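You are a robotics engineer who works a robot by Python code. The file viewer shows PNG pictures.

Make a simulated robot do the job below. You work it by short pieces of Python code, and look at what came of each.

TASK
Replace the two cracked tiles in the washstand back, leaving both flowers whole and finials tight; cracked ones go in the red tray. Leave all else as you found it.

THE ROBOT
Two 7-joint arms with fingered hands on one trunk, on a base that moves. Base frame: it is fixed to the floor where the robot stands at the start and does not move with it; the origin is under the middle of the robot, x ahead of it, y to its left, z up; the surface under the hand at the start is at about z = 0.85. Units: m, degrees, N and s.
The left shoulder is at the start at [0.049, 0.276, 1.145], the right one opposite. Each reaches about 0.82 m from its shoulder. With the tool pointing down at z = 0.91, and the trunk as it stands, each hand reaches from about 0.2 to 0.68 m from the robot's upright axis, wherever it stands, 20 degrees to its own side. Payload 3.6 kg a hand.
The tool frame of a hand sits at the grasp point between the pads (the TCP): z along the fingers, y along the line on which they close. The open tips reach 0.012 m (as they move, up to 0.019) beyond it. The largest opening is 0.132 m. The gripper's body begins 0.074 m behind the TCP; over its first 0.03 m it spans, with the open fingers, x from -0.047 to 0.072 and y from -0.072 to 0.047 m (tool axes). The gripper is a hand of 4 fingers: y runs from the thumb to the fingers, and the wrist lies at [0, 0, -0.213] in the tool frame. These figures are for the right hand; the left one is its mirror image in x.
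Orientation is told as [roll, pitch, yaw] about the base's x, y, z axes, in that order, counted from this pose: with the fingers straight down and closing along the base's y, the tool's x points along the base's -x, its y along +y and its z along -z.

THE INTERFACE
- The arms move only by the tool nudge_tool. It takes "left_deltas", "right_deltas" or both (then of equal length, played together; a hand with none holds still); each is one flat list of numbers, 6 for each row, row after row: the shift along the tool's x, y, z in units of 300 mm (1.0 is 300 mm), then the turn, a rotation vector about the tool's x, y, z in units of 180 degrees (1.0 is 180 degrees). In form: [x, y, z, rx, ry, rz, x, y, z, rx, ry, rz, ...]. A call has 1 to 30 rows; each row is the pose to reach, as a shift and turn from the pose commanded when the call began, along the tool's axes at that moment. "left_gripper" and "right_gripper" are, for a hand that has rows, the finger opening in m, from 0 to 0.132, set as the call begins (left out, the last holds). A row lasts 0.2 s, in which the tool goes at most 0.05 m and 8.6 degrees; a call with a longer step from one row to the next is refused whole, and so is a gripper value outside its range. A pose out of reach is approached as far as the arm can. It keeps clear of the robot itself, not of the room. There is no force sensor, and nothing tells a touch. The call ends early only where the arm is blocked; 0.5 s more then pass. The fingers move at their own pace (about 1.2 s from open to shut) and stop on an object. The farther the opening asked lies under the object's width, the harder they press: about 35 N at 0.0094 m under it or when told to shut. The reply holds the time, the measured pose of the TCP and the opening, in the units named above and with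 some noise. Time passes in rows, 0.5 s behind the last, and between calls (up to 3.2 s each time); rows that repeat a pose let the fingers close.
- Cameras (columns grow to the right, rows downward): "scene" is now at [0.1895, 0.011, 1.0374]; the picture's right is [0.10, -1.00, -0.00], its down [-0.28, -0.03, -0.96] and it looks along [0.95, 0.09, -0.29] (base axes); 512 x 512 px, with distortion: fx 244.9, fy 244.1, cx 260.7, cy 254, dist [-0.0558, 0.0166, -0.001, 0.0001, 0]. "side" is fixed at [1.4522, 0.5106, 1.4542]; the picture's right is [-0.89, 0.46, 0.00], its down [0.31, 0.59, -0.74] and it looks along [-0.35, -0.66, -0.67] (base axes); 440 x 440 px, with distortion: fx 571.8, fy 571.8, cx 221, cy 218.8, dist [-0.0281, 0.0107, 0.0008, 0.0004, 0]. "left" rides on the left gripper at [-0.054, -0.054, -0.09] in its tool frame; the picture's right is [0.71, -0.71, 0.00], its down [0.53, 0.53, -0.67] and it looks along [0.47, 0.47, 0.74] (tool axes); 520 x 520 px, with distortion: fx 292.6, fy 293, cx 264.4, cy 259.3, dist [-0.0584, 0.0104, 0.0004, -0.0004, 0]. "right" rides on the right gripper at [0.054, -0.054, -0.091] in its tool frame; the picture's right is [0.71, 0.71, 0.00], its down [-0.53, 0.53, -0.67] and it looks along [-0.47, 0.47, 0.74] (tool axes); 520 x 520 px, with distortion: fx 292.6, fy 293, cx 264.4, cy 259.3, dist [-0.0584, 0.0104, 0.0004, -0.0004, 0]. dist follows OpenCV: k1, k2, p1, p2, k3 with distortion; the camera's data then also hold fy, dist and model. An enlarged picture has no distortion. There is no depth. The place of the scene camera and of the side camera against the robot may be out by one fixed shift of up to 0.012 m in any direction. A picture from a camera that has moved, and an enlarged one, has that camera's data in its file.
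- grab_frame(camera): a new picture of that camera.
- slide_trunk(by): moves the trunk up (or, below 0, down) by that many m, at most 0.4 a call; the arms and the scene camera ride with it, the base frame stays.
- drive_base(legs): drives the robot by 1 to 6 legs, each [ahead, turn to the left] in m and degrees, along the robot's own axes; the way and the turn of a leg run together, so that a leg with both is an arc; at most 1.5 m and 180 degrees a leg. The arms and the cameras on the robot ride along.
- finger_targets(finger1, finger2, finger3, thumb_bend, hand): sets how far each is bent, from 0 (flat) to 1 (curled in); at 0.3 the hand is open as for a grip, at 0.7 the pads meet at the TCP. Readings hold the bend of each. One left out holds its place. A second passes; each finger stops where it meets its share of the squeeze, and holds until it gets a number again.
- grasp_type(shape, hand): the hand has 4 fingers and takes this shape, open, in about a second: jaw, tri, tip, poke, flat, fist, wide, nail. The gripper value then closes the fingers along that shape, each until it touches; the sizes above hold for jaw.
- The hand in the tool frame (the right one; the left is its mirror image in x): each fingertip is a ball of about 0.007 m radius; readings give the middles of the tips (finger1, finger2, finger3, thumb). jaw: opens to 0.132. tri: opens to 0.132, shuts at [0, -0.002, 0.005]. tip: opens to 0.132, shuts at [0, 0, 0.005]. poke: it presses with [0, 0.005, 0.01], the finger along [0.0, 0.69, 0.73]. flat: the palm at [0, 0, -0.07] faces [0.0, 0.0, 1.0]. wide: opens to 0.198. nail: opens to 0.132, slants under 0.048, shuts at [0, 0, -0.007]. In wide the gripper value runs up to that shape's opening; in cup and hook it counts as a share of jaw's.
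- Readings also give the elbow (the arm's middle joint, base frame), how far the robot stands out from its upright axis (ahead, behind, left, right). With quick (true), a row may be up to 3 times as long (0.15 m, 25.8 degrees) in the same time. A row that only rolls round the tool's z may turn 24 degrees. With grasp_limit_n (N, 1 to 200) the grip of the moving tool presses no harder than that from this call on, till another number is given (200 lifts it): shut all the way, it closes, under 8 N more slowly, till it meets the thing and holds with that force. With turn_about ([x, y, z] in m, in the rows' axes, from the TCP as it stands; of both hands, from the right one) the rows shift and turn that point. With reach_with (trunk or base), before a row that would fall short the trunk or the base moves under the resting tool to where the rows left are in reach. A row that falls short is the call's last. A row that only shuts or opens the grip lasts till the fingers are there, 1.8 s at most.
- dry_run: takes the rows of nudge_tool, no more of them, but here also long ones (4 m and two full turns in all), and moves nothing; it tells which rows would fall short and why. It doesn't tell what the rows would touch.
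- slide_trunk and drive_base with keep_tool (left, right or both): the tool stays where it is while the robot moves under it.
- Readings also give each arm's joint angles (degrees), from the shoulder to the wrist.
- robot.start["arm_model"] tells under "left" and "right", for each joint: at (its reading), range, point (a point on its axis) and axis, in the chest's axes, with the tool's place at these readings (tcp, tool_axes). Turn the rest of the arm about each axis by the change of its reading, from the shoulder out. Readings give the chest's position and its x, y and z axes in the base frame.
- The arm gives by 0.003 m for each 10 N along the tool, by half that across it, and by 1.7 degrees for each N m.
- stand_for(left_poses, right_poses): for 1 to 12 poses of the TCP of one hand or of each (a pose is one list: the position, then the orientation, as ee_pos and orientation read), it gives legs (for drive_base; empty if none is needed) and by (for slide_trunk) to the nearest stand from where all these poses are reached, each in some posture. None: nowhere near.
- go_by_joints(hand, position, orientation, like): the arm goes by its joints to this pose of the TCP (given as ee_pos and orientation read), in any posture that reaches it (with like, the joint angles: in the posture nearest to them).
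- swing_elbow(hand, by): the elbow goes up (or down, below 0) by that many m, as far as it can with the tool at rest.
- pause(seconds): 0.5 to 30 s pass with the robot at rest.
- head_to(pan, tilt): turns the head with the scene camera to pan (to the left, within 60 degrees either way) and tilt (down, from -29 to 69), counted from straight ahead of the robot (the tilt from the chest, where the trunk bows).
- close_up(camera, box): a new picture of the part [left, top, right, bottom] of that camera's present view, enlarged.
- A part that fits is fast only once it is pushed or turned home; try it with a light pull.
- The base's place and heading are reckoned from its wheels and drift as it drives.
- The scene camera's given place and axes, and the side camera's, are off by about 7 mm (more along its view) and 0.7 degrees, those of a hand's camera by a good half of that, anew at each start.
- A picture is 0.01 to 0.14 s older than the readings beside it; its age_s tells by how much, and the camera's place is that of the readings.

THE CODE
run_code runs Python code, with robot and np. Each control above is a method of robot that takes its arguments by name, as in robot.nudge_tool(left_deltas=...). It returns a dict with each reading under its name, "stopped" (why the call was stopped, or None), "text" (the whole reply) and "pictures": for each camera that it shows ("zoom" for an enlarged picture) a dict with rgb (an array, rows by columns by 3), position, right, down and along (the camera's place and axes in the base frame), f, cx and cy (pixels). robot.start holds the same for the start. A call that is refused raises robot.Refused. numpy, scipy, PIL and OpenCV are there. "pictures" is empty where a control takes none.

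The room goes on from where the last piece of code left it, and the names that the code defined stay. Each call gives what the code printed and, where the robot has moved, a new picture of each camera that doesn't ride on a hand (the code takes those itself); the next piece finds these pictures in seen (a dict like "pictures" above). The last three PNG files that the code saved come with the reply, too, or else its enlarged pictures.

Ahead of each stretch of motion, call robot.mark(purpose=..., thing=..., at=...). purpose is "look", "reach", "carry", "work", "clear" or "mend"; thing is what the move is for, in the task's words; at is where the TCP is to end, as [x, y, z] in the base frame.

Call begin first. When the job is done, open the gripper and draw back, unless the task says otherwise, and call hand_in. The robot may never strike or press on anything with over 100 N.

Request:
begin()

```text
The code runs in /workdir/runs/start0.
time_s: 0.0
left_ee_pos: [0.5141, 0.2429, 1.1562]
left_orientation: [0.0, 0.1, 0.0]
left_opening: 0.1318
left_shape: jaw
left_bend: [0.3, 0.3, 0.3, 0.3]
left_fingertips: [[-0.0734, 0.0001, 0.0053], [-0.0003, 0.0728, 0.0057], [0.0735, 0.0006, 0.0055], [-0.0001, -0.0728, 0.0059]]
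left_joint angles: [100.4, 52.8, -58.3, 73.1, -79.5, 115.2, -43.6]
left_elbow: [0.315, 0.4117, 1.2445]
right_ee_pos: [0.4358, -0.2059, 1.1353]
right_orientation: [0.0, 0.1, 0.0]
right_opening: 0.132
right_shape: jaw
right_bend: [0.3, 0.3, 0.3, 0.3]
right_fingertips: [[0.0719, -0.0001, 0.005], [0.0005, 0.0727, 0.0046], [-0.071, 0.0, 0.0049], [0.0004, -0.0724, 0.0049]]
right_joint angles: [97.3, 57.6, -55.6, 96.6, -71.3, 111.3, 155.7]
right_elbow: [0.3004, -0.4376, 1.2339]
trunk travel left (down, up): [-0.4, 0.276]
robot x, y, heading: [-0.0031, -0.0023, -0.0]
stands out: [0.594, 0.25, 0.484, 0.508]
chest position: [0.0085, -0.0003, 1.1227]
chest axes: [[0.9992, -0.0002, -0.039], [0.0002, 1.0, 0.0], [0.039, 0.0, 0.9992]]
head pan, tilt: [5.6, 16.5]
at 0 s; pictures: scene, side
```

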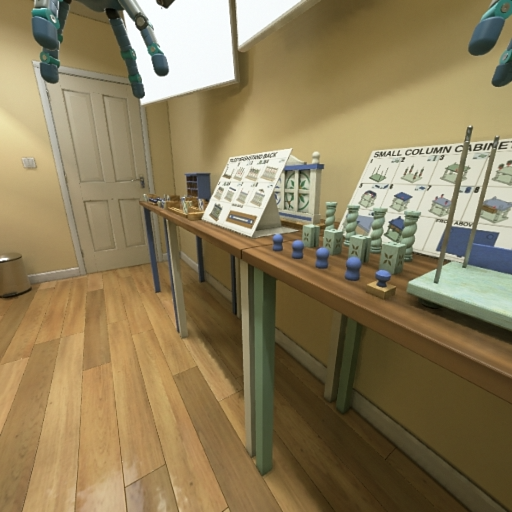

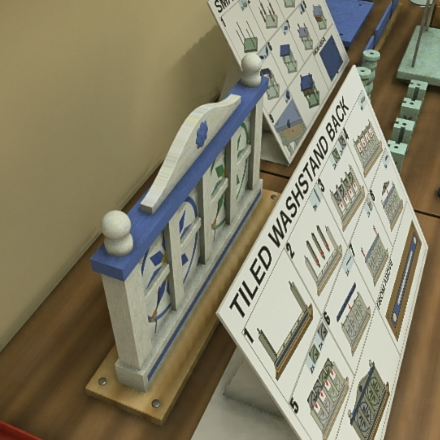

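```python
import numpy as np
from PIL import Image
print(robot.start.keys())
for k,v in robot.start['pictures'].items():
    print(k,{a:b for a,b in v.items() if a!='rgb'})
print(robot.start['arm_model'])
def save(p,name):
    Image.fromarray(p['rgb']).save(name)
r=robot.close_up(camera='scene',box=[190,130,340,280]); save(r['pictures']['zoom'],'a.png'); print(r['text'])
r=robot.close_up(camera='side',box=[200,60,440,440]); save(r['pictures']['zoom'],'b.png'); print(r['text'])
r=robot.close_up(camera='scene',box=[130,160,230,260]); save(r['pictures']['zoom'],'c.png'); print(r['text'])
```

```text
dict_keys(['stopped', 'text', 'time_s', 'left_ee_pos', 'left_orientation', 'left_opening', 'left_shape', 'left_bend', 'left_fingertips', 'left_joint angles', 'left_elbow', 'right_ee_pos', 'right_orientation', 'right_opening', 'right_shape', 'right_bend', 'right_fingertips', 'right_joint angles', 'right_elbow', 'trunk travel left (down, up)', 'robot x, y, heading', 'stands out', 'chest position', 'chest axes', 'head pan, tilt', 'pictures', 'arm_model'])
scene {'position': array([0.1895, 0.011 , 1.0374]), 'right': array([ 9.740e-02, -9.952e-01, -1.000e-04]), 'down': array([-0.2843, -0.0277, -0.9583]), 'along': array([ 0.9538,  0.0933, -0.2857]), 'f': 244.9, 'cx': 260.7, 'cy': 254.0, 'fy': 244.1, 'dist': array([-0.0558,  0.0166, -0.001 ,  0.0001,  0.    ]), 'model': 'radial', 'age_s': 0.023}
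right {'position': array([ 0.3836, -0.26  ,  1.223 ]), 'right': array([-0.7068,  0.7075,  0.0015]), 'down': array([0.528 , 0.5262, 0.6667]), 'along': array([ 0.4708,  0.4719, -0.7454]), 'f': 292.6, 'cx': 264.4, 'cy': 259.3, 'fy': 293.0, 'dist': array([-0.0584,  0.0104,  0.0004, -0.0004,  0.    ]), 'model': 'radial', 'age_s': 0.047}
left {'position': array([0.5681, 0.1896, 1.247 ]), 'right': array([-7.065e-01, -7.077e-01,  1.000e-04]), 'down': array([-0.5257,  0.525 ,  0.6694]), 'along': array([-0.4738,  0.4729, -0.7429]), 'f': 292.6, 'cx': 264.4, 'cy': 259.3, 'fy': 293.0, 'dist': array([-0.0584,  0.0104,  0.0004, -0.0004,  0.    ]), 'model': 'radial', 'age_s': 0.026}
side {'position': array([1.4522, 0.5106, 1.4542]), 'right': array([-0.8862,  0.4634,  0.    ]), 'down': array([ 0.3092,  0.5914, -0.7447]), 'along': array([-0.3451, -0.6599, -0.6674]), 'f': 571.8, 'cx': 221.0, 'cy': 218.8, 'fy': 571.8, 'dist': array([-0.0281,  0.0107,  0.0008,  0.0004,  0.    ]), 'model': 'radial', 'age_s': 0.047}
{'left': {'at': [100.42, 52.78, -58.31, 73.08, -79.49, 115.21, -43.65], 'range': [[-66.0, 170.0], [-23.0, 147.0], [-147.0, 147.0], [2.0, 144.0], [-164.0, 164.0], [-115.0, 115.0], [-172.0, 172.0]], 'point': [[0.0188, 0.2146, 0.0015], [0.0385, 0.2756, 0.0242], [0.1134, 0.3236, 0.0535], [0.2994, 0.411, 0.1329], [0.3744, 0.3721, 0.1799], [0.4933, 0.2439, 0.268], [0.4954, 0.2439, 0.2131]], 'axis': [[0.0003, -0.9553, -0.2955], [-0.1818, -0.2907, 0.9394], [-0.7995, -0.5125, -0.3133], [0.4555, -0.1772, -0.8724], [-0.6074, 0.6547, -0.45], [0.7231, 0.6902, 0.0282], [-0.0391, 0.0, 0.9992]], 'slides': [False, False, False, False, False, False, False], 'tcp': [0.5016, 0.2439, 0.0553], 'tool_axes': [[-0.9992, 0.0, -0.0391], [0.0, 1.0, 0.0], [0.0391, 0.0, -0.9992]]}, 'right': {'at': [97.28, 57.56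, -55.64, 96.6, -71.28, 111.34, 155.74], 'range': [[-66.0, 170.0], [-23.0, 147.0], [-147.0, 147.0], [2.0, 144.0], [-164.0, 164.0], [-115.0, 115.0], [-172.0, 172.0]], 'point': [[0.0188, -0.2146, 0.0015], [0.0387, -0.2759, 0.0231], [0.1094, -0.3312, 0.0498], [0.2878, -0.4372, 0.1239], [0.3452, -0.3734, 0.1685], [0.4174, -0.2071, 0.2426], [0.4195, -0.2071, 0.1877]], 'axis': [[-0.0003, -0.9553, 0.2955], [0.1277, -0.2931, -0.9475], [0.7555, -0.5903, 0.2844], [-0.4681, -0.1825, 0.8646], [0.3686, 0.849, 0.3787], [-0.9109, 0.4112, -0.0352], [0.0388, 0.0003, -0.9993]], 'slides': [False, False, False, False, False, False, False], 'tcp': [0.4256, -0.207, 0.0299], 'tool_axes': [[-0.9993, 0.0003, -0.0388], [0.0003, 1.0, 0.0003], [0.0388, 0.0003, -0.9993]]}}
3.35 times; it has an f, cx and cy of its own
1.15 times; it has an f, cx and cy of its own
4.98 times; it has an f, cx and cy of its own
at 0 s; pictures: a.png, b.png, c.png
```

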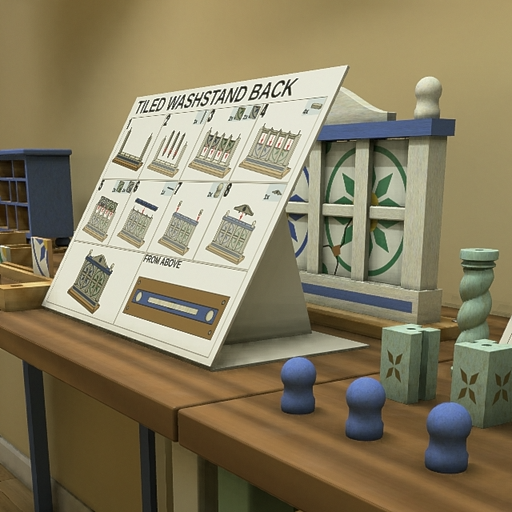

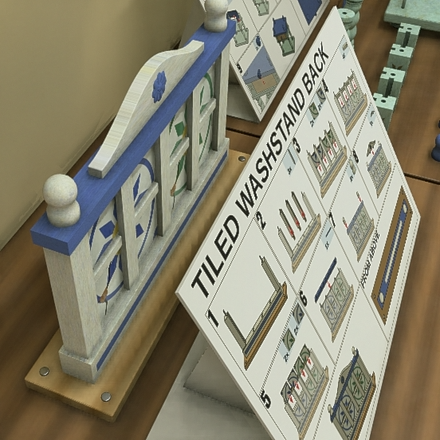

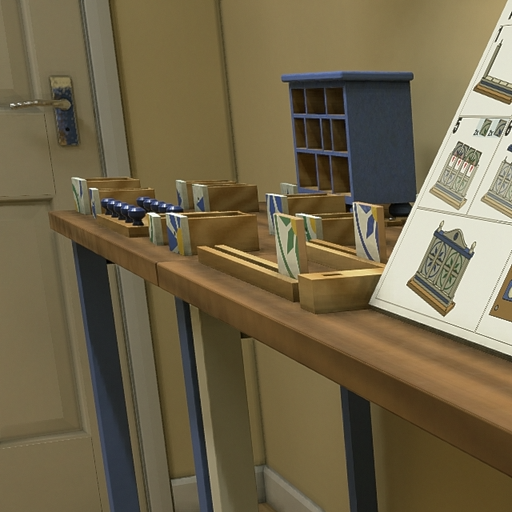

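```python
def zoom(cam,box,name,size=None):
    r=robot.close_up(camera=cam,box=box); p=r['pictures']['zoom']
    im=Image.fromarray(p['rgb'])
    if size: im=im.resize((size,int(size*im.height/im.width)),Image.LANCZOS)
    im.save(name); return p
zoom('side',[230,210,360,340],'a.png',880)
zoom('side',[310,110,440,240],'b.png',880)
zoom('side',[280,300,420,440],'c.png',880)
```

```text
at 0 s; pictures: a.png, b.png, c.png
```

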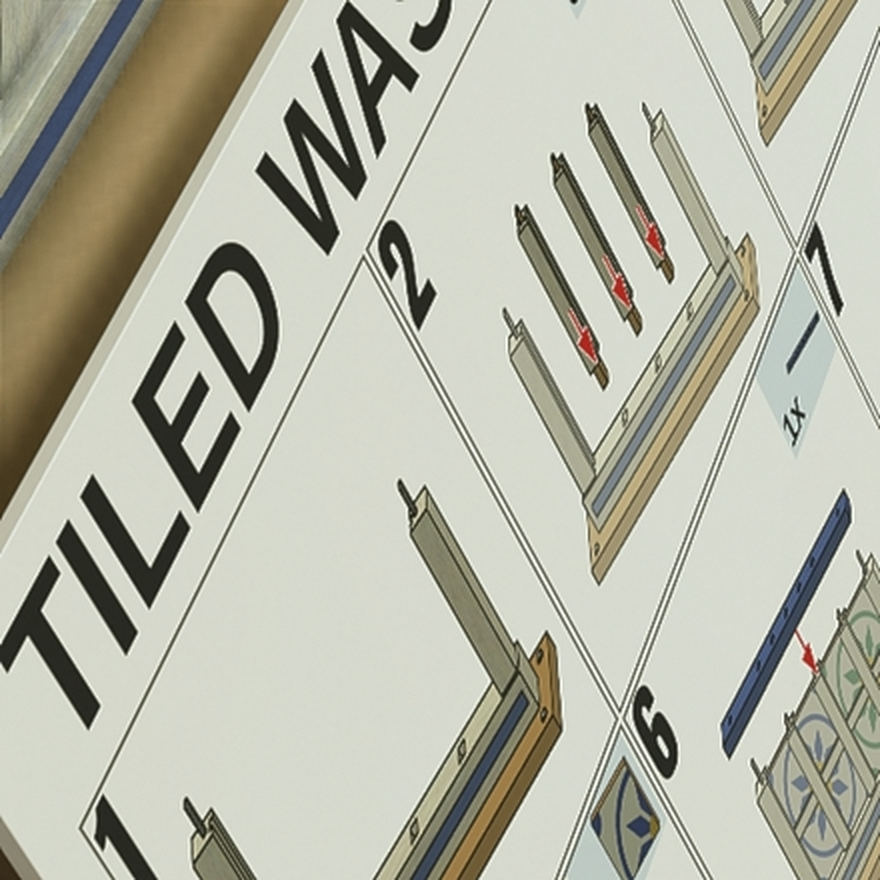

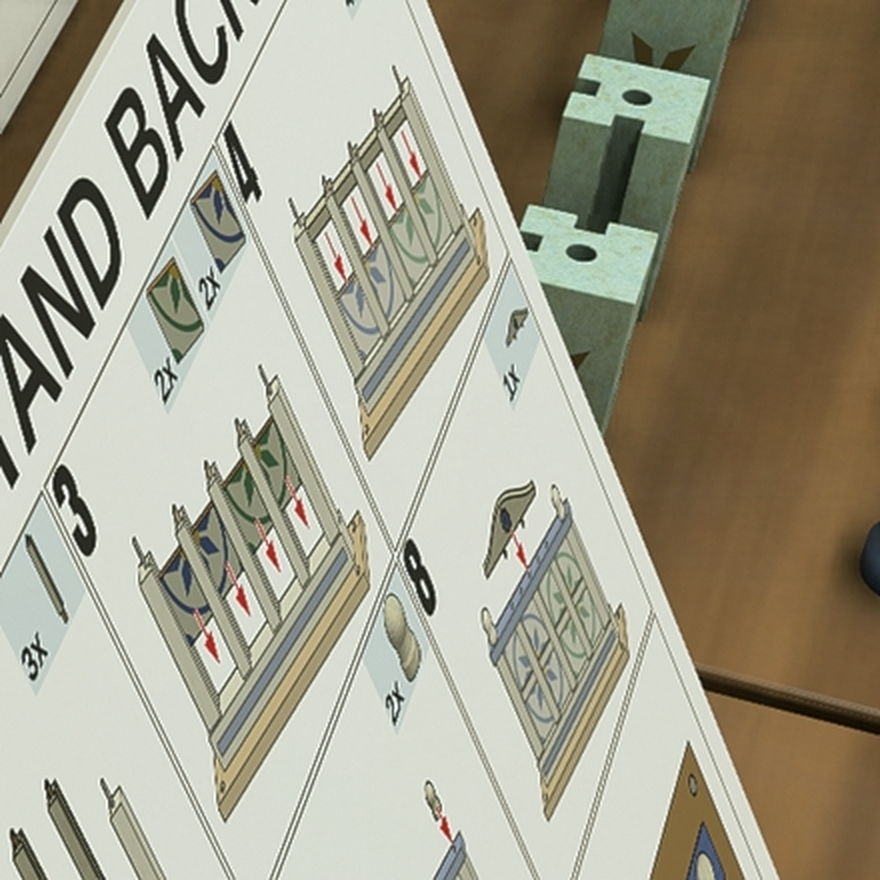

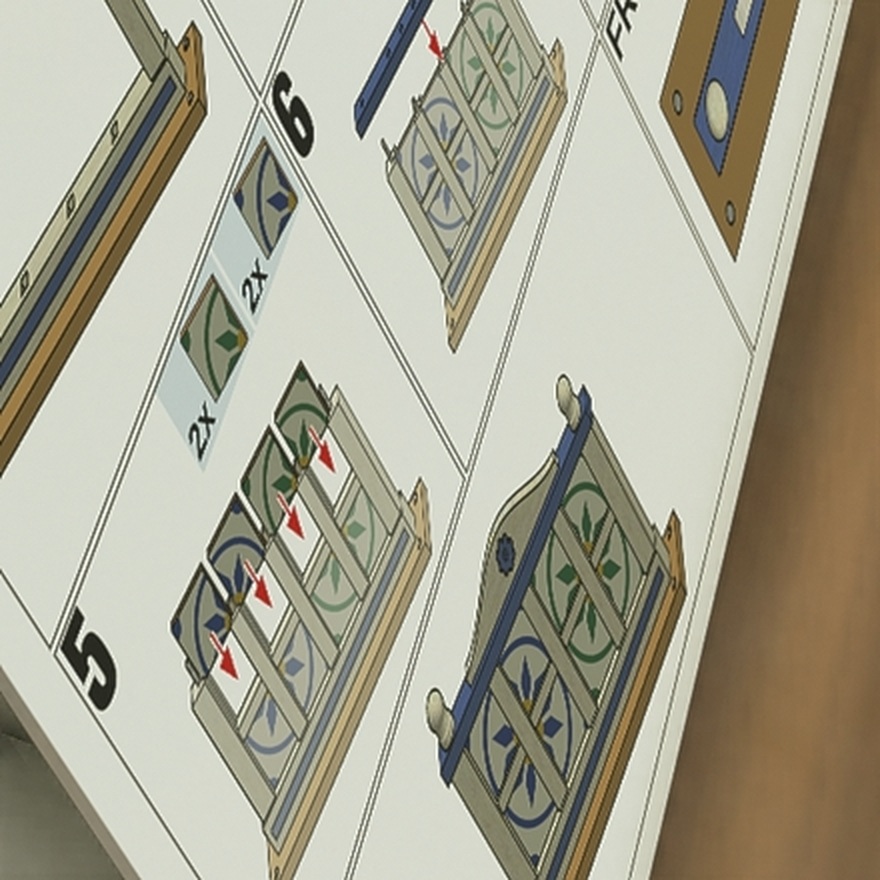

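```python
zoom('scene',[210,145,295,230],'a.png',1024)
zoom('side',[330,200,440,360],'b.png',880)
zoom('side',[80,150,280,420],'c.png',880)
```

```text
at 0 s; pictures: a.png, b.png, c.png
```

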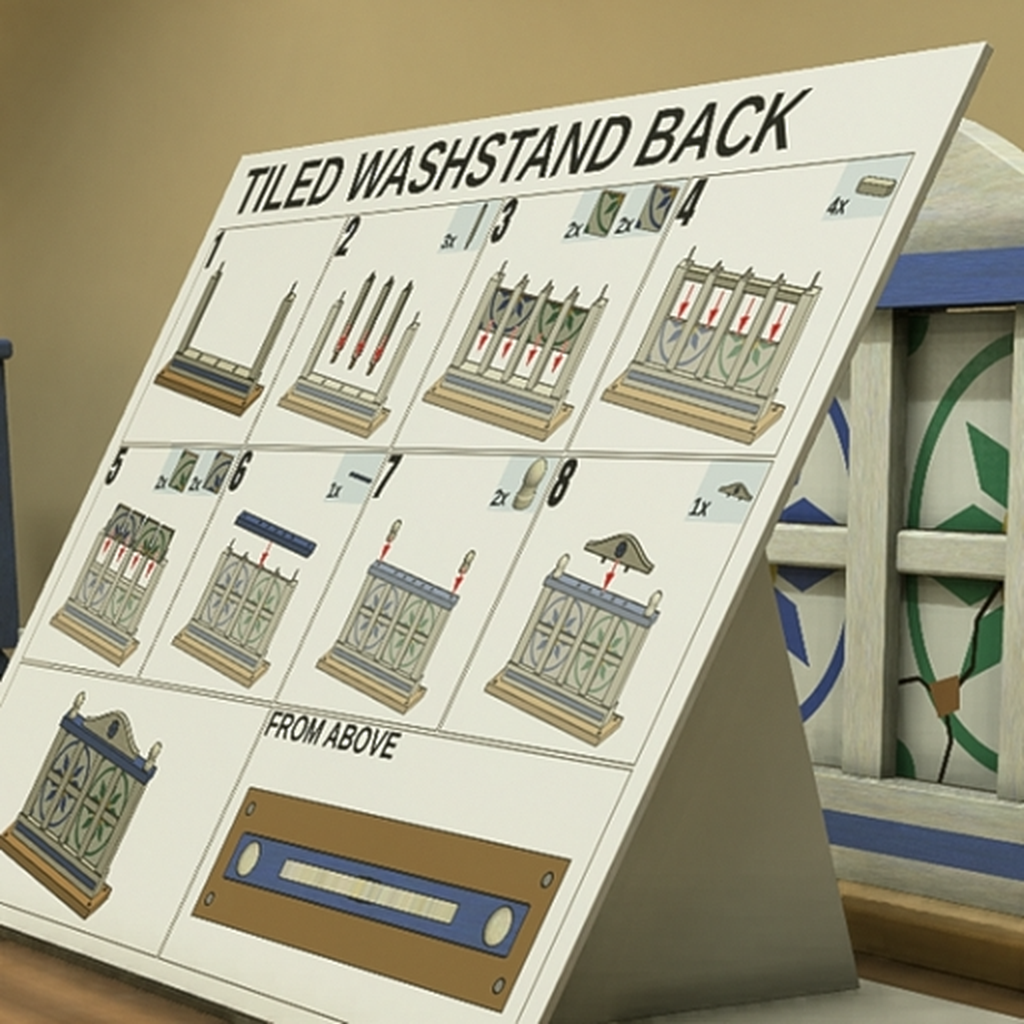

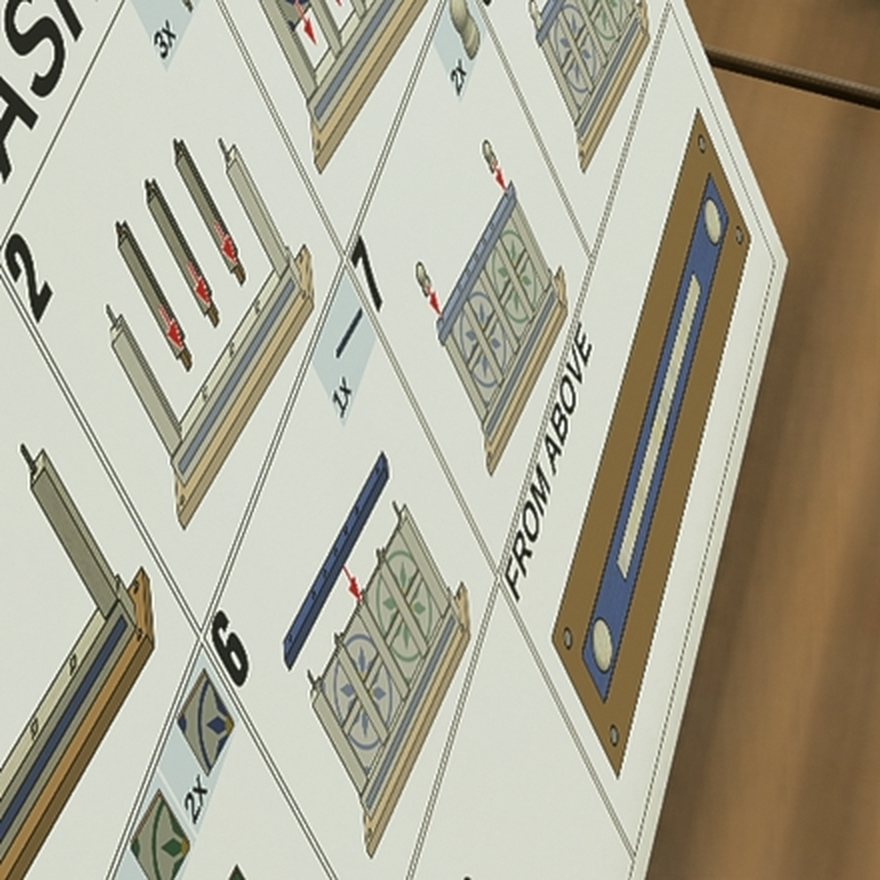

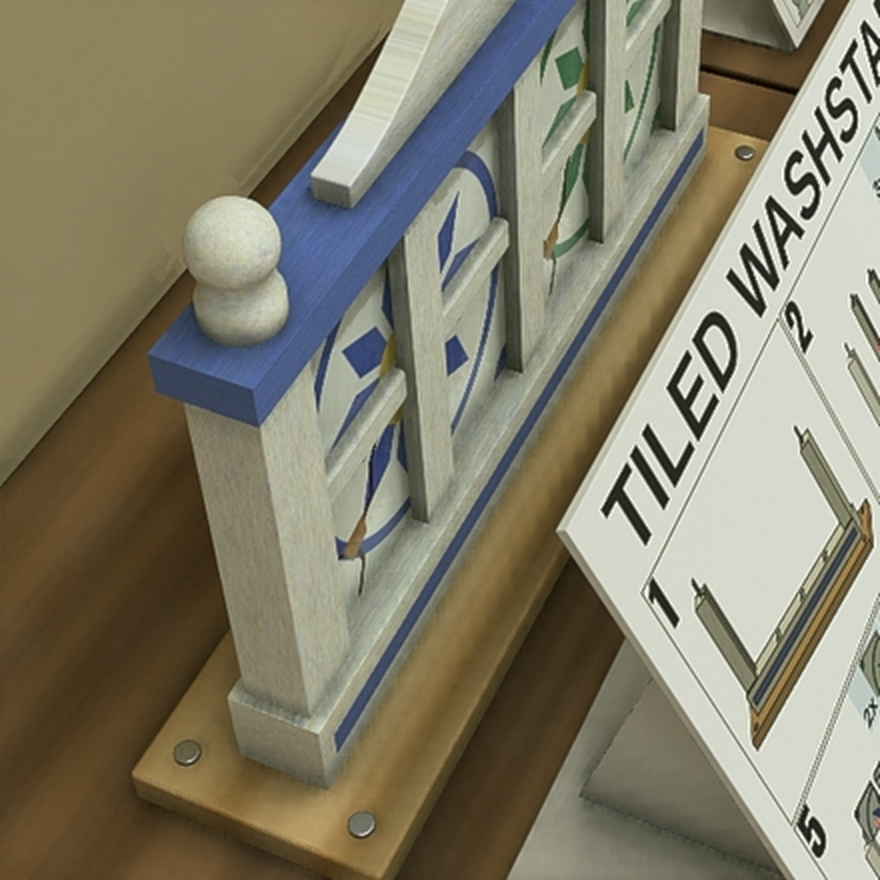

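```python
import cv2
from scipy.spatial.transform import Rotation as Rot
def ray(p,u,v):
    f=p['f']; fy=p.get('fy',f)
    K=np.array([[f,0,p['cx']],[0,fy,p['cy']],[0,0,1.]])
    d=p.get('dist',None)
    if d is not None:
        x,y=cv2.undistortPoints(np.array([[[u,v]]],float),K,np.array(d,float))[0,0]
    else: x,y=(u-p['cx'])/f,(v-p['cy'])/fy
    r=x*np.array(p['right'])+y*np.array(p['down'])+np.array(p['along'])
    return np.array(p['position'],float),r/np.linalg.norm(r)
def proj(p,X):
    X=np.atleast_2d(np.array(X,float))-np.array(p['position'])
    c=np.stack([X@np.array(p['right']),X@np.array(p['down']),X@np.array(p['along'])],1)
    x=c[:,0]/c[:,2]; y=c[:,1]/c[:,2]
    d=p.get('dist',None)
    if d is not None:
        r2=x*x+y*y; k=1+d[0]*r2+d[1]*r2*r2+d[4]*r2**3
        x,y=x*k+2*d[2]*x*y+d[3]*(r2+2*x*x), y*k+d[2]*(r2+2*y*y)+2*d[3]*x*y
    return np.stack([x*p['f']+p['cx'],y*p.get('fy',p['f'])+p['cy']],1)
def tri(*obs):
    A=np.zeros((3,3)); b=np.zeros(3); rs=[]
    for p,u,v in obs:
        o,d=ray(p,u,v); M=np.eye(3)-np.outer(d,d); A+=M; b+=M@o; rs.append((o,M))
    X=np.linalg.solve(A,b)
    return X,[round(float(np.linalg.norm(M@(X-o))),4) for o,M in rs]
def onz(p,u,v,z):
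    o,d=ray(p,u,v); return o+d*(z-o[2])/d[2]
np.set_printoptions(precision=4,suppress=True)
S0=robot.start['pictures']
save(S0['left'],'a.png'); save(S0['right'],'b.png')
sc,sd=S0['scene'],S0['side']
print('finial R ball',tri((sc,315.5,156),(sd,251,63)))
for n,(u,v) in dict(bl=(85,391),br=(163,421)).items(): print(n,onz(sd,u,v,0.862))
print('sheet top right',tri((sc,292,149),(sd,355,65)))
print('sheet top left',tri((sc,230,158),(sd,216,314)))
print('sheet bot right',tri((sc,251.5,237),(sd,428,247)))
print('sheet bot left',onz(sc,202,220,0.85))
for u,v in [(140,202),(242,250),(512,365),(170,212)]: print((u,v),onz(sc,u,v,0.85))
```

```text
finial R ball (array([ 1.097 , -0.0857,  1.116 ]), [0.0077, 0.0077])
bl [1.4256 0.1178 0.862 ]
br [1.3599 0.1944 0.862 ]
sheet top right (array([ 0.9948, -0.0024,  1.1268]), [0.0078, 0.0078])
sheet top left (array([1.3361, 0.2699, 1.1345]), [0.0101, 0.0101])
sheet bot right (array([0.911 , 0.1176, 0.8708]), [0.0086, 0.0086])
sheet bot left [1.3876 0.4268 0.85  ]
(140, 202) [2.4898 1.4323 0.85  ]
(242, 250) [0.8496 0.1288 0.85  ]
(512, 365) [ 0.4219 -0.2385  0.85  ]
(170, 212) [1.7056 0.748  0.85  ]
at 0 s; pictures: a.png, b.png
```

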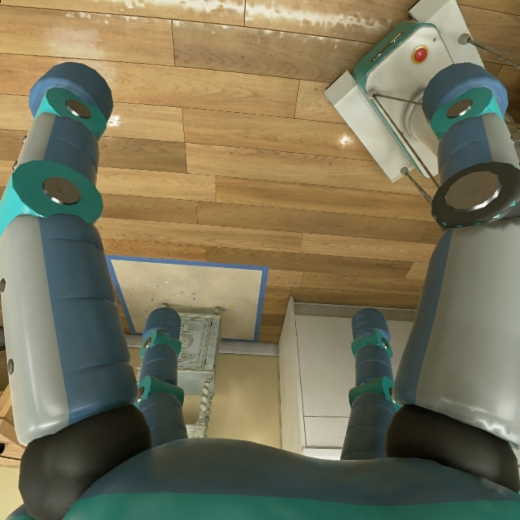

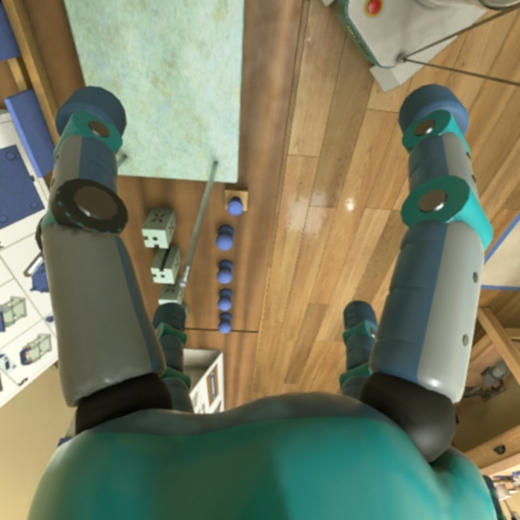

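```python
pl=zoom('left',[300,0,520,220],'a.png',880)
pr=zoom('right',[300,0,520,220],'b.png',880)
print(tri((S0['left'],421,55),(S0['right'],374,7)))
for uv in [(325,92),(395,182),(408,12),(460,5)]: print(uv,onz(S0['left'],*uv,0.15))
for uv in [(385,90),(370,70),(490,5)]: print(uv,onz(S0['right'],*uv,0.15))
for uv in [(301,0),(280,170),(258,330)]: print('edge',uv,onz(S0['right'],*uv,0.85))
zoom('scene',[400,100,512,300],'c.png',600)
```

```text
(array([ 0.1745, -0.06  ,  0.2447]), [0.0021, 0.0021])
(325, 92) [0.2618 0.2056 0.15  ]
(395, 182) [-0.2089  0.2027  0.15  ]
(408, 12) [ 0.2636 -0.1061  0.15  ]
(460, 5) [ 0.1728 -0.2272  0.15  ]
(385, 90) [0.2485 0.1715 0.15  ]
(370, 70) [0.2528 0.0868 0.15  ]
(490, 5) [-0.0922  0.1859  0.15  ]
edge (301, 0) [ 0.3532 -0.2388  0.85  ]
edge (280, 170) [ 0.49   -0.1231  0.85  ]
edge (258, 330) [0.7758 0.1128 0.85  ]
at 0 s; pictures: a.png, b.png, c.png
```

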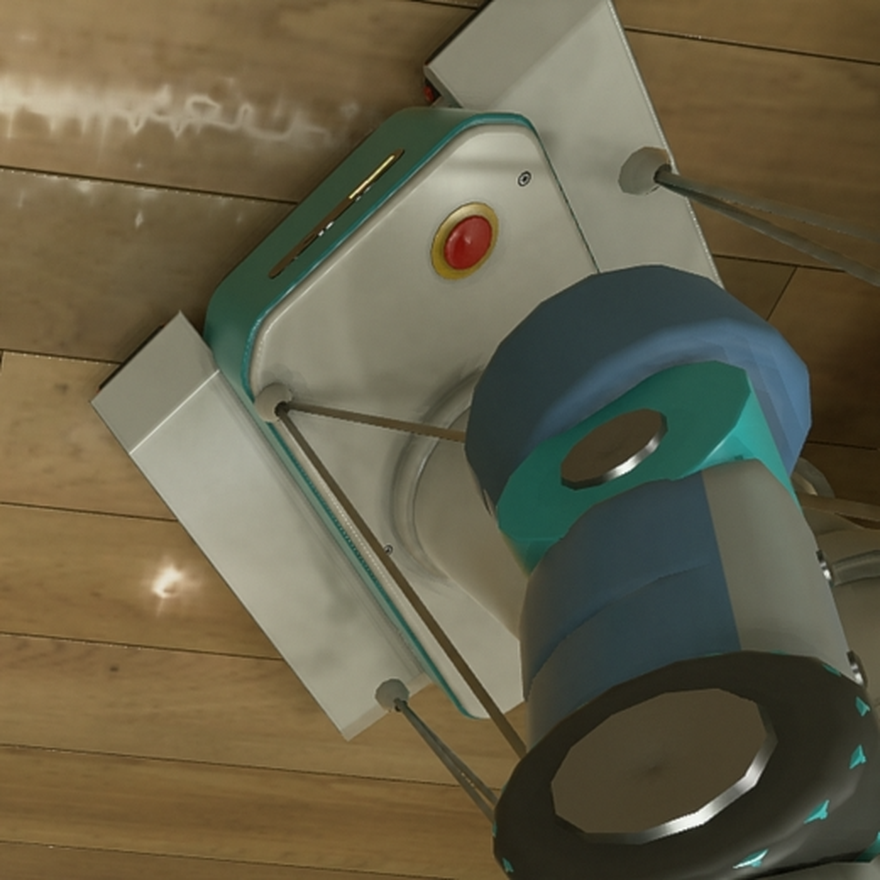

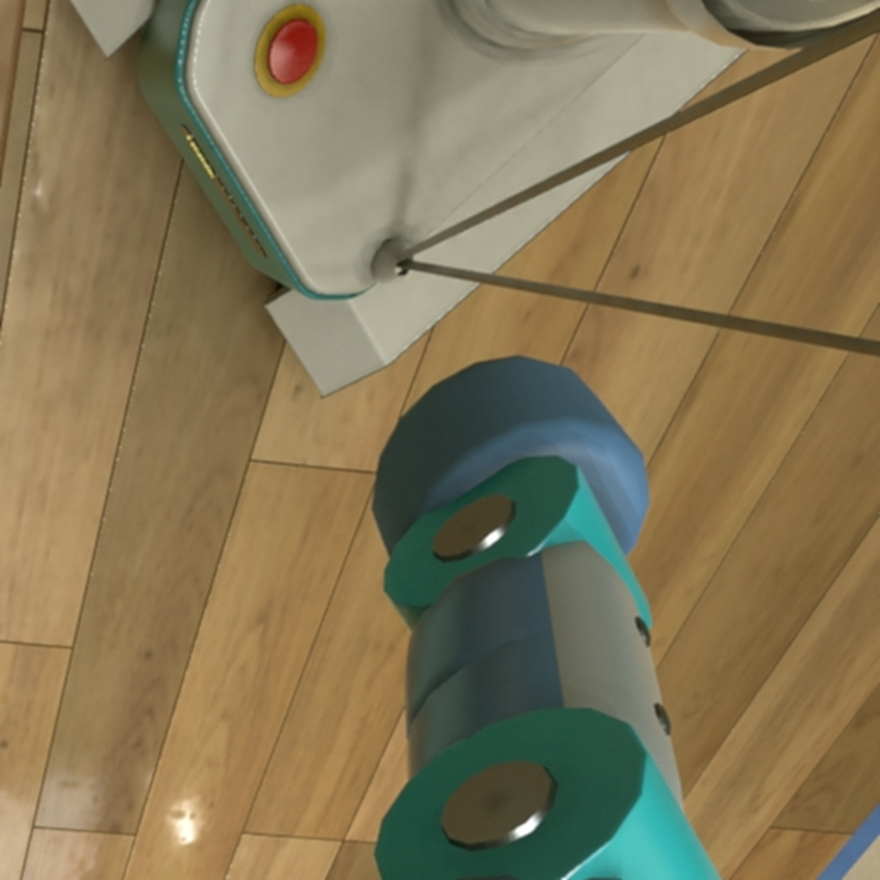

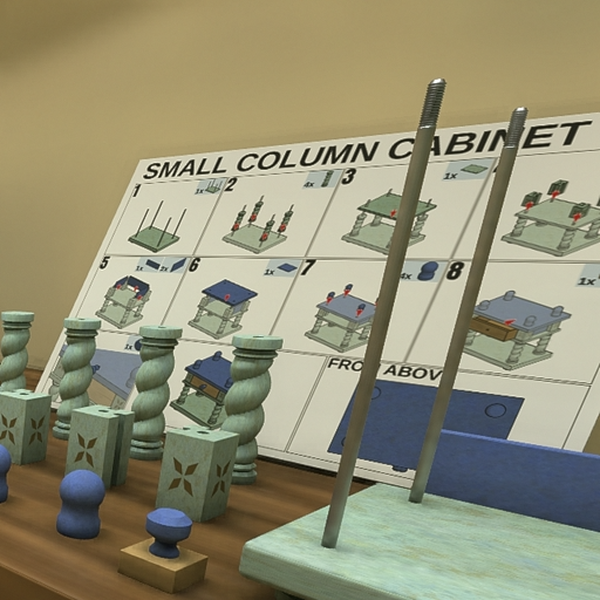

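```python
robot.mark(purpose='reach',thing='washstand back',at=[0.436,-0.206,1.385])
r=robot.slide_trunk(by=0.25); print(r['text'])
r=robot.close_up(camera='scene',box=[100,150,356,406]); save(r['pictures']['zoom'],'a.png'); Z1=r['pictures']['zoom']
```

```text
time_s: 3.4
left_ee_pos: [0.5152, 0.2445, 1.4056]
left_orientation: [0.0, 0.1, 0.0]
left_opening: 0.1318
left_shape: jaw
left_bend: [0.3, 0.3, 0.3, 0.3]
left_fingertips: [[-0.0734, 0.0001, 0.0053], [-0.0003, 0.0728, 0.0057], [0.0735, 0.0006, 0.0055], [-0.0001, -0.0728, 0.0059]]
left_joint angles: [98.4, 50.8, -58.4, 70.3, -80.7, 115.1, -45.4]
left_elbow: [0.3101, 0.4048, 1.4962]
right_ee_pos: [0.4366, -0.2069, 1.3827]
right_orientation: [0.0, 0.2, 0.0]
right_opening: 0.132
right_shape: jaw
right_bend: [0.3, 0.3, 0.3, 0.3]
right_fingertips: [[0.0719, -0.0001, 0.005], [0.0005, 0.0727, 0.0046], [-0.071, 0.0, 0.0049], [0.0004, -0.0724, 0.0049]]
right_joint angles: [96.9, 57.1, -59.1, 94.8, -71.0, 109.4, 153.6]
right_elbow: [0.2925, -0.4333, 1.4926]
trunk travel left (down, up): [-0.65, 0.026]
robot x, y, heading: [-0.0031, -0.0023, -0.0]
stands out: [0.595, 0.25, 0.477, 0.505]
chest position: [0.0017, 0.0001, 1.3724]
chest axes: [[1.0, -0.0002, -0.0012], [0.0002, 1.0, 0.0], [0.0012, 0.0, 1.0]]
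head pan, tilt: [5.6, 16.5]
at 3 s; pictures: scene, side, a.png
```

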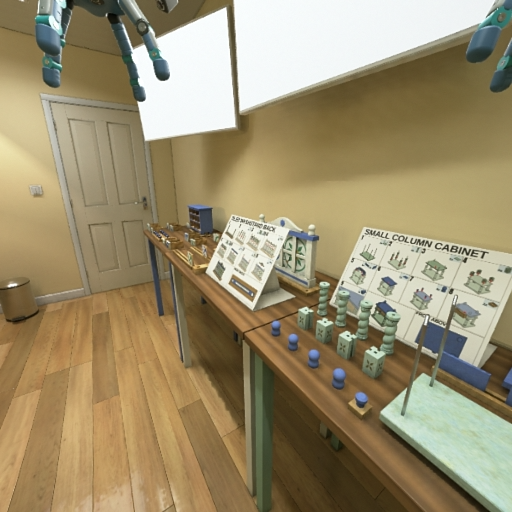

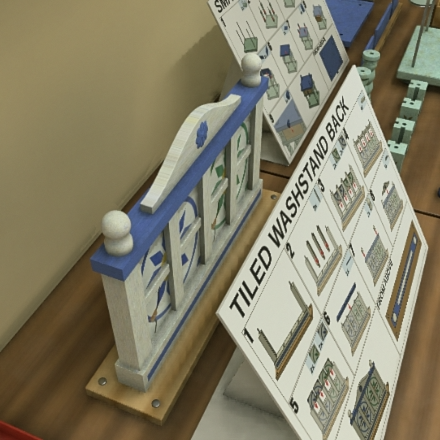

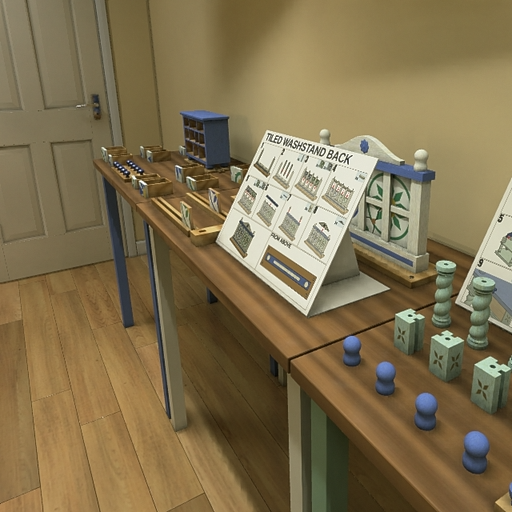

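```python
S1=dict(seen)
th=np.radians(39.8)
U=np.array([np.cos(th),np.sin(th),0]); N=np.array([np.sin(th),-np.cos(th),0])
def un(X): X=np.array(X); return np.array([X@U,X@N,X[2]])
def xyz(u,n,z): return u*U+n*N+np.array([0,0,z])
a,b=S0['scene'],S1['scene']
print(b['position'])
for nm,p0,p1 in [('p1 br',(238,84),(240,128)),('p2 bl',(240,50),(241,113)),('p1 bl',(141,105),(145,140)),('finR',(315.5,156),(311,227.5)),('junction',(242,250),(244,333)),('sheet tr',(292,149),(289,229)),('sheet tl',(230,158),(232,214.5))]:
    X,e=tri((a,*p0),(b,*p1)); print(nm,X,un(X),e)
for nm,uv in dict(rack1a=(196,247),rack1b=(220,240),rack2a=(187,236),rack2b=(150,200),sheetbl=(218,243),sheetbr=(306,317),sheetback=(390,288),wall=(440,245),edge=(288,360),edge2=(140,208),edge3=(94,162)).items():
    print(nm,un(onz(Z1,*uv,0.85)))
print('leg',un(onz(Z1,180,430,0)))
print('finL',un(tri((Z1,325,135),(sd,115,224))[0]),'finR',un(tri((Z1,420,156),(sd,251,63))[0]))
print('red',un(onz(sd,10,430,0.87)))
zoom('scene',[140,205,230,295],'a.png',1024)
zoom('scene',[250,205,340,295],'b.png',1024)
```

```text
[0.1886 0.011  1.2905]
p1 br [1.8884 0.3147 1.6251] [1.6523 0.967  1.6251] [0.0036, 0.0036]
p2 bl [1.4258 0.2232 1.5982] [1.2382 0.7412 1.5982] [0.0002, 0.0002]
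p1 bl [2.1842 1.1357 1.6183] [2.4051 0.5256 1.6183] [0.0007, 0.0007]
finR [ 1.1096 -0.0896  1.1241] [0.7952 0.7791 1.1241] [0.001, 0.001]
junction [0.7963 0.1194 0.8651] [0.6882 0.418  0.8651] [0.0001, 0.0001]
sheet tr [ 1.01   -0.0055  1.1356] [0.7724 0.6508 1.1356] [0.0009, 0.0009]
sheet tl [1.3328 0.26   1.1396] [1.1904 0.6533 1.1396] [0.0005, 0.0005]
rack1a [1.2553 0.4749 0.85  ]
rack1b [1.2684 0.5447 0.85  ]
rack2a [1.3473 0.483  0.85  ]
rack2b [1.7682 0.4974 0.85  ]
sheetbl [1.2506 0.5319 0.85  ]
sheetbr [0.8045 0.5197 0.85  ]
sheetback [0.8061 0.7261 0.85  ]
wall [0.917 0.997 0.85 ]
edge [0.7091 0.4261 0.85  ]
edge2 [1.6894 0.4449 0.85  ]
edge3 [2.5997 0.4575 0.85  ]
leg [1.6338 0.4832 0.    ]
finL [1.1281 0.7755 1.1175] finR [0.7912 0.769  1.1171]
red [1.2471 0.8676 0.87  ]
at 3 s; pictures: a.png, b.png
```

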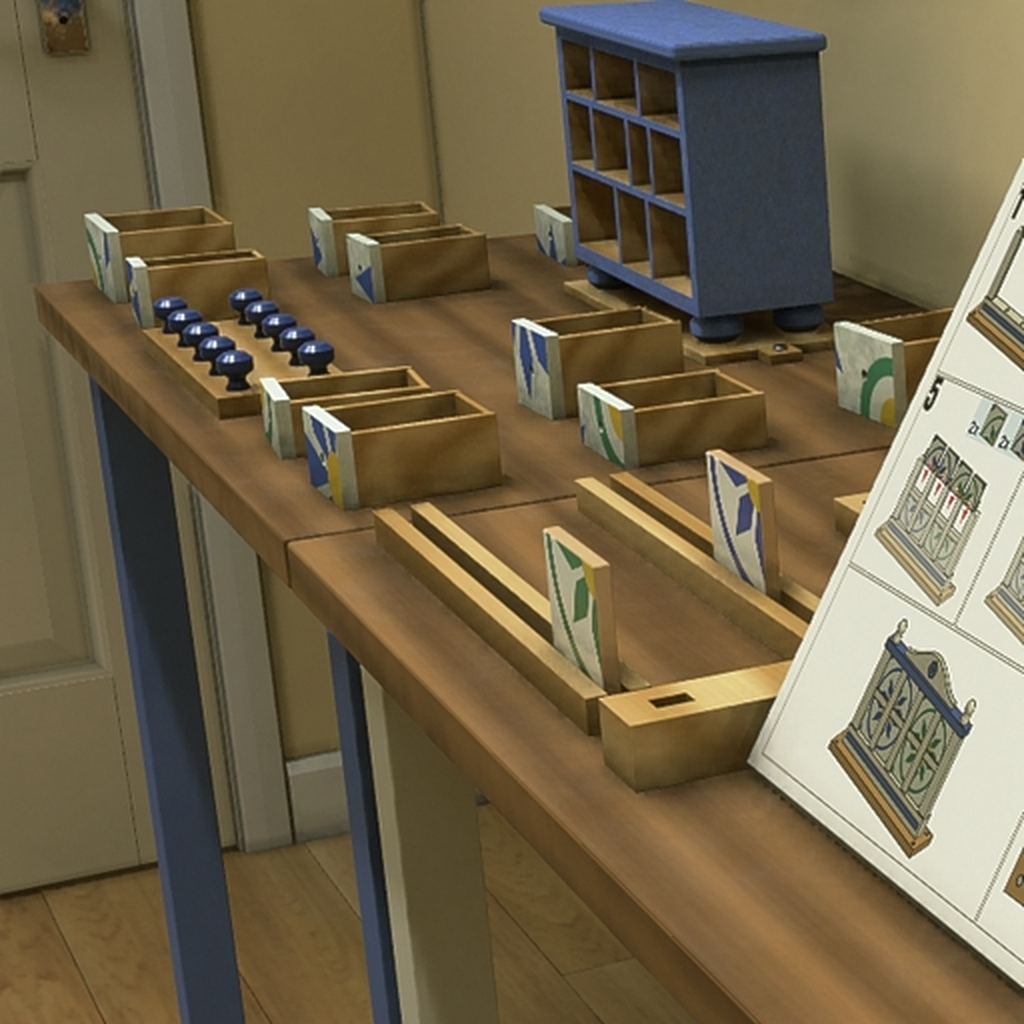

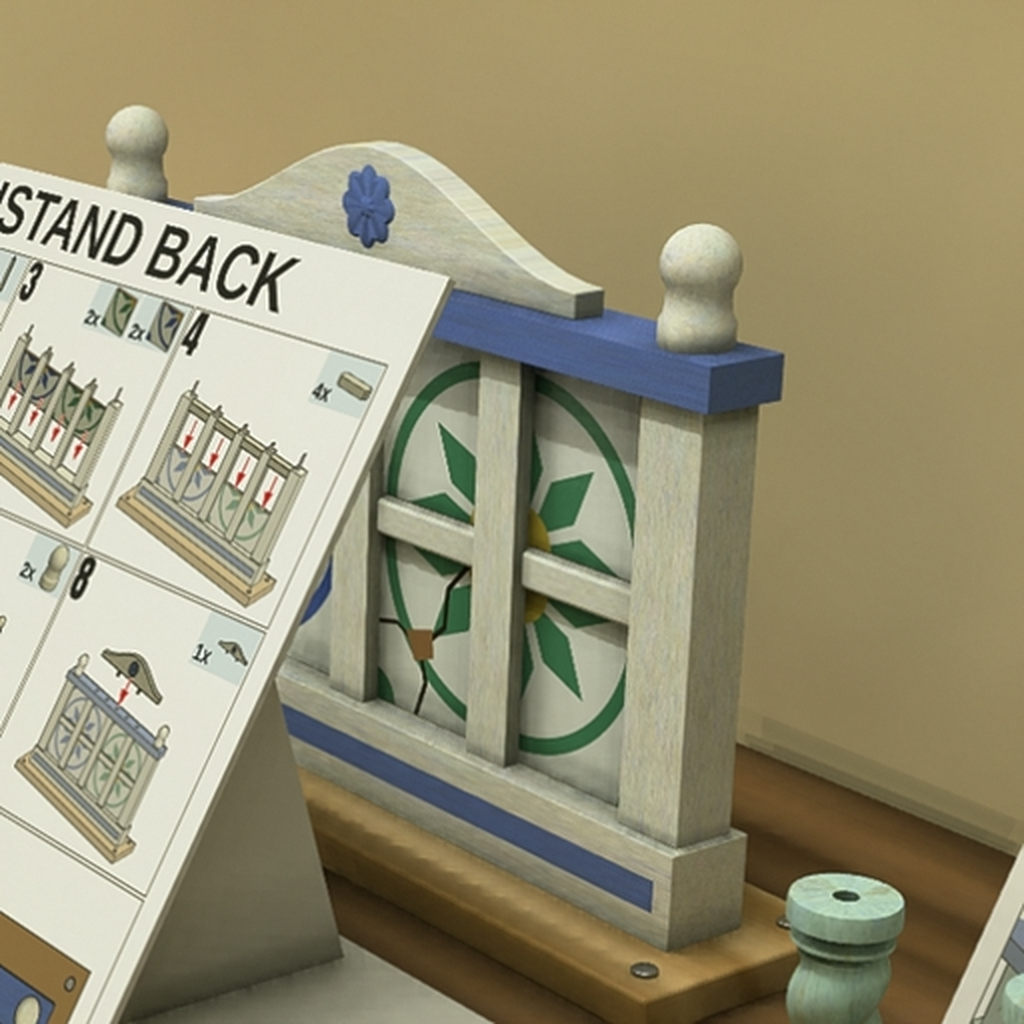

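```python
for uv in [(241,113),(300,94),(400,61),(465,42)]: print(uv,un(onz(b,*uv,1.598)))
print(un(onz(a,320,0,1.598)))
for nm,p0,p1 in [('p2 left edge',(238,20),(239.5,85)),('p1 top r',(226,-30),(226,7))]:
    X,e=tri((a,*p0),(b,*p1)); print(nm,un(X),e)
zoom('scene',[200,0,512,200],'a.png',1024)
```

```text
(241, 113) [1.2377 0.7406 1.598 ]
(300, 94) [0.8941 0.7883 1.598 ]
(400, 61) [0.5535 0.8242 1.598 ]
(465, 42) [0.4237 0.8531 1.598 ]
[0.8273 0.7989 1.598 ]
p2 left edge [1.2618 0.7484 1.7221] [0.0006, 0.0006]
p1 top r [2.4262 1.3028 2.7544] [0.0048, 0.0048]
at 3 s; pictures: a.png
```

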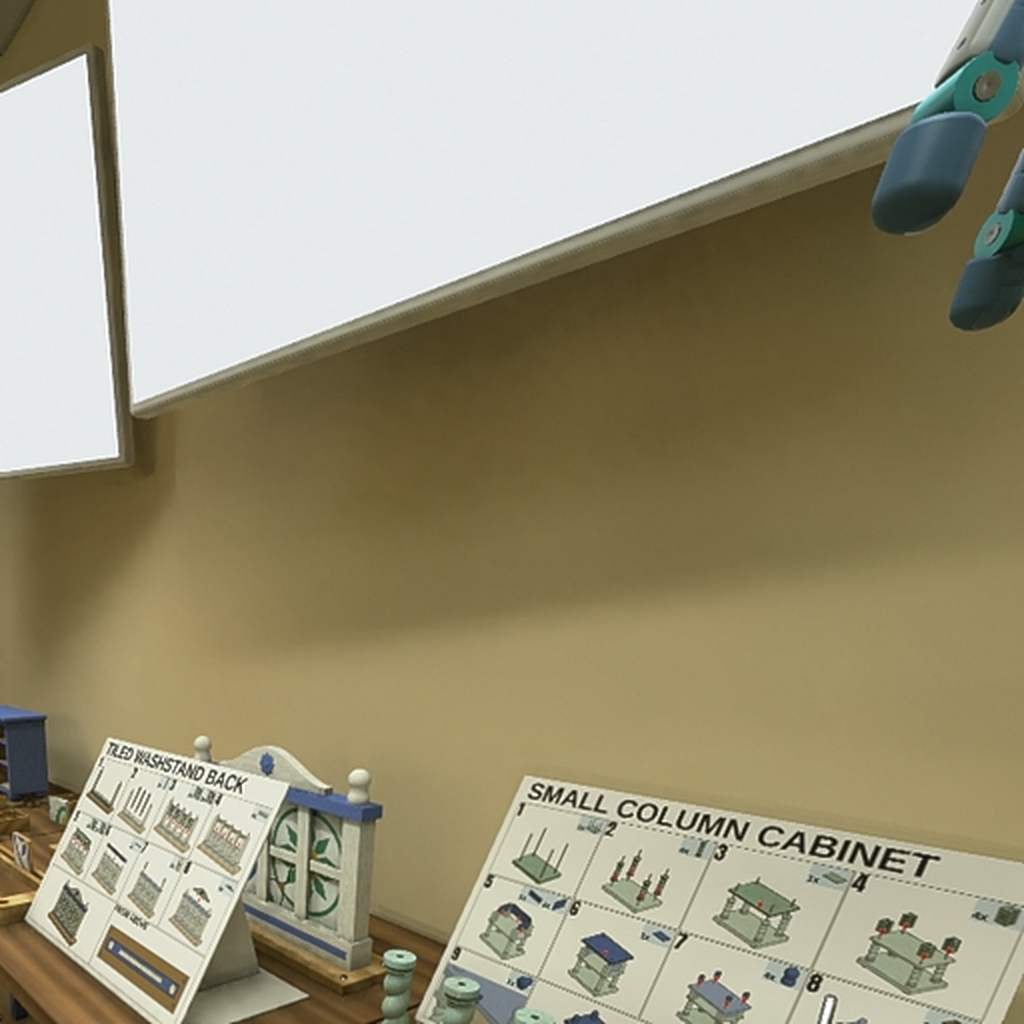

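```python
R0=np.diag([-1.,1,-1])
def o2R(o): return Rot.from_euler('xyz',o,degrees=True).as_matrix()@R0
def R2o(R): return Rot.from_matrix(R@R0.T).as_euler('xyz',degrees=True)
def Rz(a): return Rot.from_euler('z',a,degrees=True).as_matrix()
def Rax(ax,a): ax=np.array(ax,float); return Rot.from_rotvec(ax/np.linalg.norm(ax)*np.radians(a)).as_matrix()
last=r=robot.grab_frame(camera='right')
print(r['text'][:300])
AM=robot.start['arm_model']
def fk(h,q,full=False):
    m=AM[h]; T=np.eye(4); pts=[]
    for i in range(7):
        ax=np.array(m['axis'][i]); p=np.array(m['point'][i])
        pts.append(T[:3,:3]@p+T[:3,3])
        Ri=Rot.from_rotvec(ax/np.linalg.norm(ax)*np.radians(q[i]-m['at'][i])).as_matrix()
        Ti=np.eye(4); Ti[:3,:3]=Ri; Ti[:3,3]=p-Ri@p; T=T@Ti
    P=T[:3,:3]@np.array(m['tcp'])+T[:3,3]; R=T[:3,:3]@np.array(m['tool_axes']).T
    return (P,R,np.array(pts)) if full else (P,R)
P,R=fk('left',[98.4, 50.8, -58.4, 70.3, -80.7, 115.1, -45.4]); print(P+np.array([0.0017,0.0001,1.3724]),R2o(R))
for uv in [(250,497),(246,492),(255,500),(264,511)]: print(un(onz(b,*uv,0)))
print(un(onz(a,250,457,0)),un(onz(a,264,474,0)))
def ws(u,n,z,yaw=0): return list(xyz(u,n,z))+[0,0,-50.2+yaw]
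for poses in [dict(left_poses=[ws(1.128,.772,1.11,-90),ws(.92,.772,1.2,-45),ws(.92,.772,1.0,-45),ws(1.45,.48,.92,-45),ws(1.5,.61,.92,-45)],right_poses=[ws(.79,.772,1.11,0)])]:
    r=robot.stand_for(**poses); print(r['text'])
```

```text
taken
[0.5132 0.2435 1.4077] [-0.0946 -0.0505 -0.0065]
[0.727  0.4476 0.    ]
[0.752  0.4426 0.    ]
[0.7062 0.4597 0.    ]
[0.6547 0.4703 0.    ]
[0.7261 0.4516 0.    ] [0.6459 0.4629 0.    ]
legs: [[0.0, 24.8], [1.0738, 0.0], [0.0, -84.8]]
by: -0.1
at 3 s; pictures: scene, side
```

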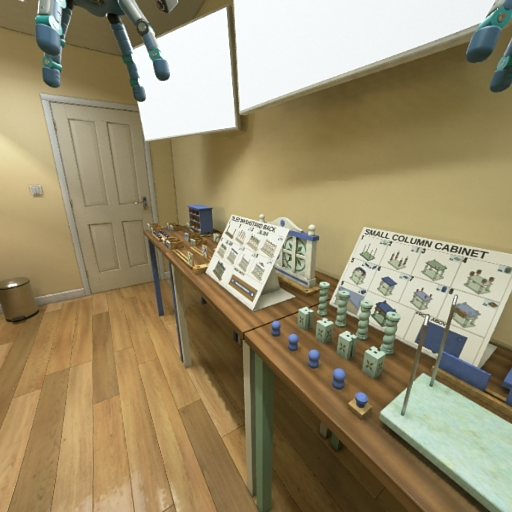

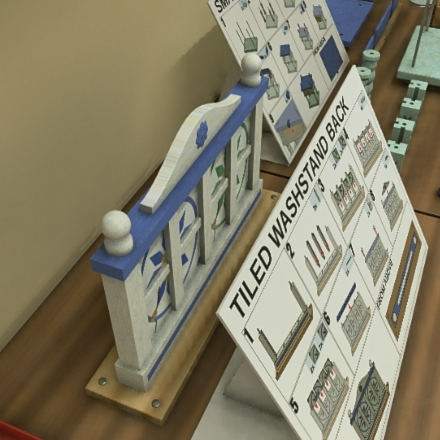

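```python
from scipy.optimize import least_squares
def ik(h,P,R,q0,w=0.002,lim7=None):
    m=AM[h]; lo=np.array(m['range'])[:,0].copy(); hi=np.array(m['range'])[:,1].copy()
    if lim7: lo[6],hi[6]=-lim7,lim7
    q0=np.clip(np.array(q0,float),lo+.01,hi-.01)
    def f(q):
        p,Rq=fk(h,q); e=Rot.from_matrix(Rq@R.T).as_rotvec()
        return np.concatenate([(p-P)*10,e*2,w*np.radians(q-q0)*np.array([1,1,1,1,1,1,.05])])
    s=least_squares(f,q0,bounds=(lo,hi))
    p,Rq=fk(h,s.x)
    return s.x,np.linalg.norm(p-P),np.degrees(np.linalg.norm(Rot.from_matrix(Rq@R.T).as_rotvec()))
qL=[98.4,50.8,-58.4,70.3,-80.7,115.1,-45.4]; qR=[96.9,57.1,-59.1,94.8,-71,109.4,153.6]
for nm,h,q,P,yaw in [('finL','left',qL,[.50,.11,1.11-1.372],-90),('finL up','left',qL,[.50,.11,1.25-1.372],-90),('finR','right',qR,[.50,-.23,1.11-1.372],0),('finR up','right',qR,[.50,-.23,1.25-1.372],0),('bay3','left',qL,[.50,-.10,1.2-1.372],-90)]:
    print(nm,ik(h,np.array(P),o2R([0,0,yaw]),q,lim7=400))
ST={}
def upd(r):
    for k,v in r.items():
        if k not in('pictures','text'): ST[k]=v
    return r
def pose(h): return np.array(ST[h+'_ee_pos'],float),o2R(ST[h+'_orientation'])
r=upd(robot.dry_run(left_deltas=[0,0,.3,0,0,0.5, 0,0,.3,0,0,0.62],right_deltas=[0,0,.3,0,0,-0.9,0,0,.3,0,0,-1.7])); print(r['text']); print(ST)
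```

```text
finL (array([  75.5228,   32.2398,  -70.4945,   80.5336,  -98.5101,   87.5262,
       -118.061 ]), np.float64(8.325666311788935e-08), np.float64(3.925677638577099e-05))
finL up (array([  87.5203,   35.773 ,  -63.7239,   80.5915,  -88.3086,   99.6064,
       -117.4959]), np.float64(5.001102436731488e-08), np.float64(2.1074584656525194e-05))
finR (array([ 72.4272,  50.1511, -72.6423,  89.037 , -94.5271,  83.3698,
       142.9434]), np.float64(8.95423338719194e-08), np.float64(3.204985924650995e-05))
finR up (array([ 84.5645,  54.1557, -66.6151,  88.977 , -83.9752,  96.5045,
       142.7778]), np.float64(4.9234203661621926e-08), np.float64(1.006050955945543e-05))
bay3 (array([  99.1223,   -6.3328,  -68.8029,   29.2506,  -90.974 ,   91.976 ,
       -125.6409]), np.float64(9.782295803345428e-07), np.float64(0.00027354437391950595))
every row is in reach
left fingertips at the last pose, as now bent (base frame): [[0.486, 0.176, 1.313], [0.58, 0.217, 1.313], [0.539, 0.312, 1.313], [0.445, 0.271, 1.313]]
right fingertips at the last pose, as now bent (base frame): [[0.393, -0.149, 1.291], [0.494, -0.165, 1.291], [0.478, -0.265, 1.291], [0.376, -0.25, 1.291]]
{'stopped': None, 'every row is in reach': '', 'left fingertips at the last pose, as now bent (base frame)': [[0.486, 0.176, 1.313], [0.58, 0.217, 1.313], [0.539, 0.312, 1.313], [0.445, 0.271, 1.313]], 'right fingertips at the last pose, as now bent (base frame)': [[0.393, -0.149, 1.291], [0.494, -0.165, 1.291], [0.478, -0.265, 1.291], [0.376, -0.25, 1.291]]}
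at 3 s; pictures: scene, side
```

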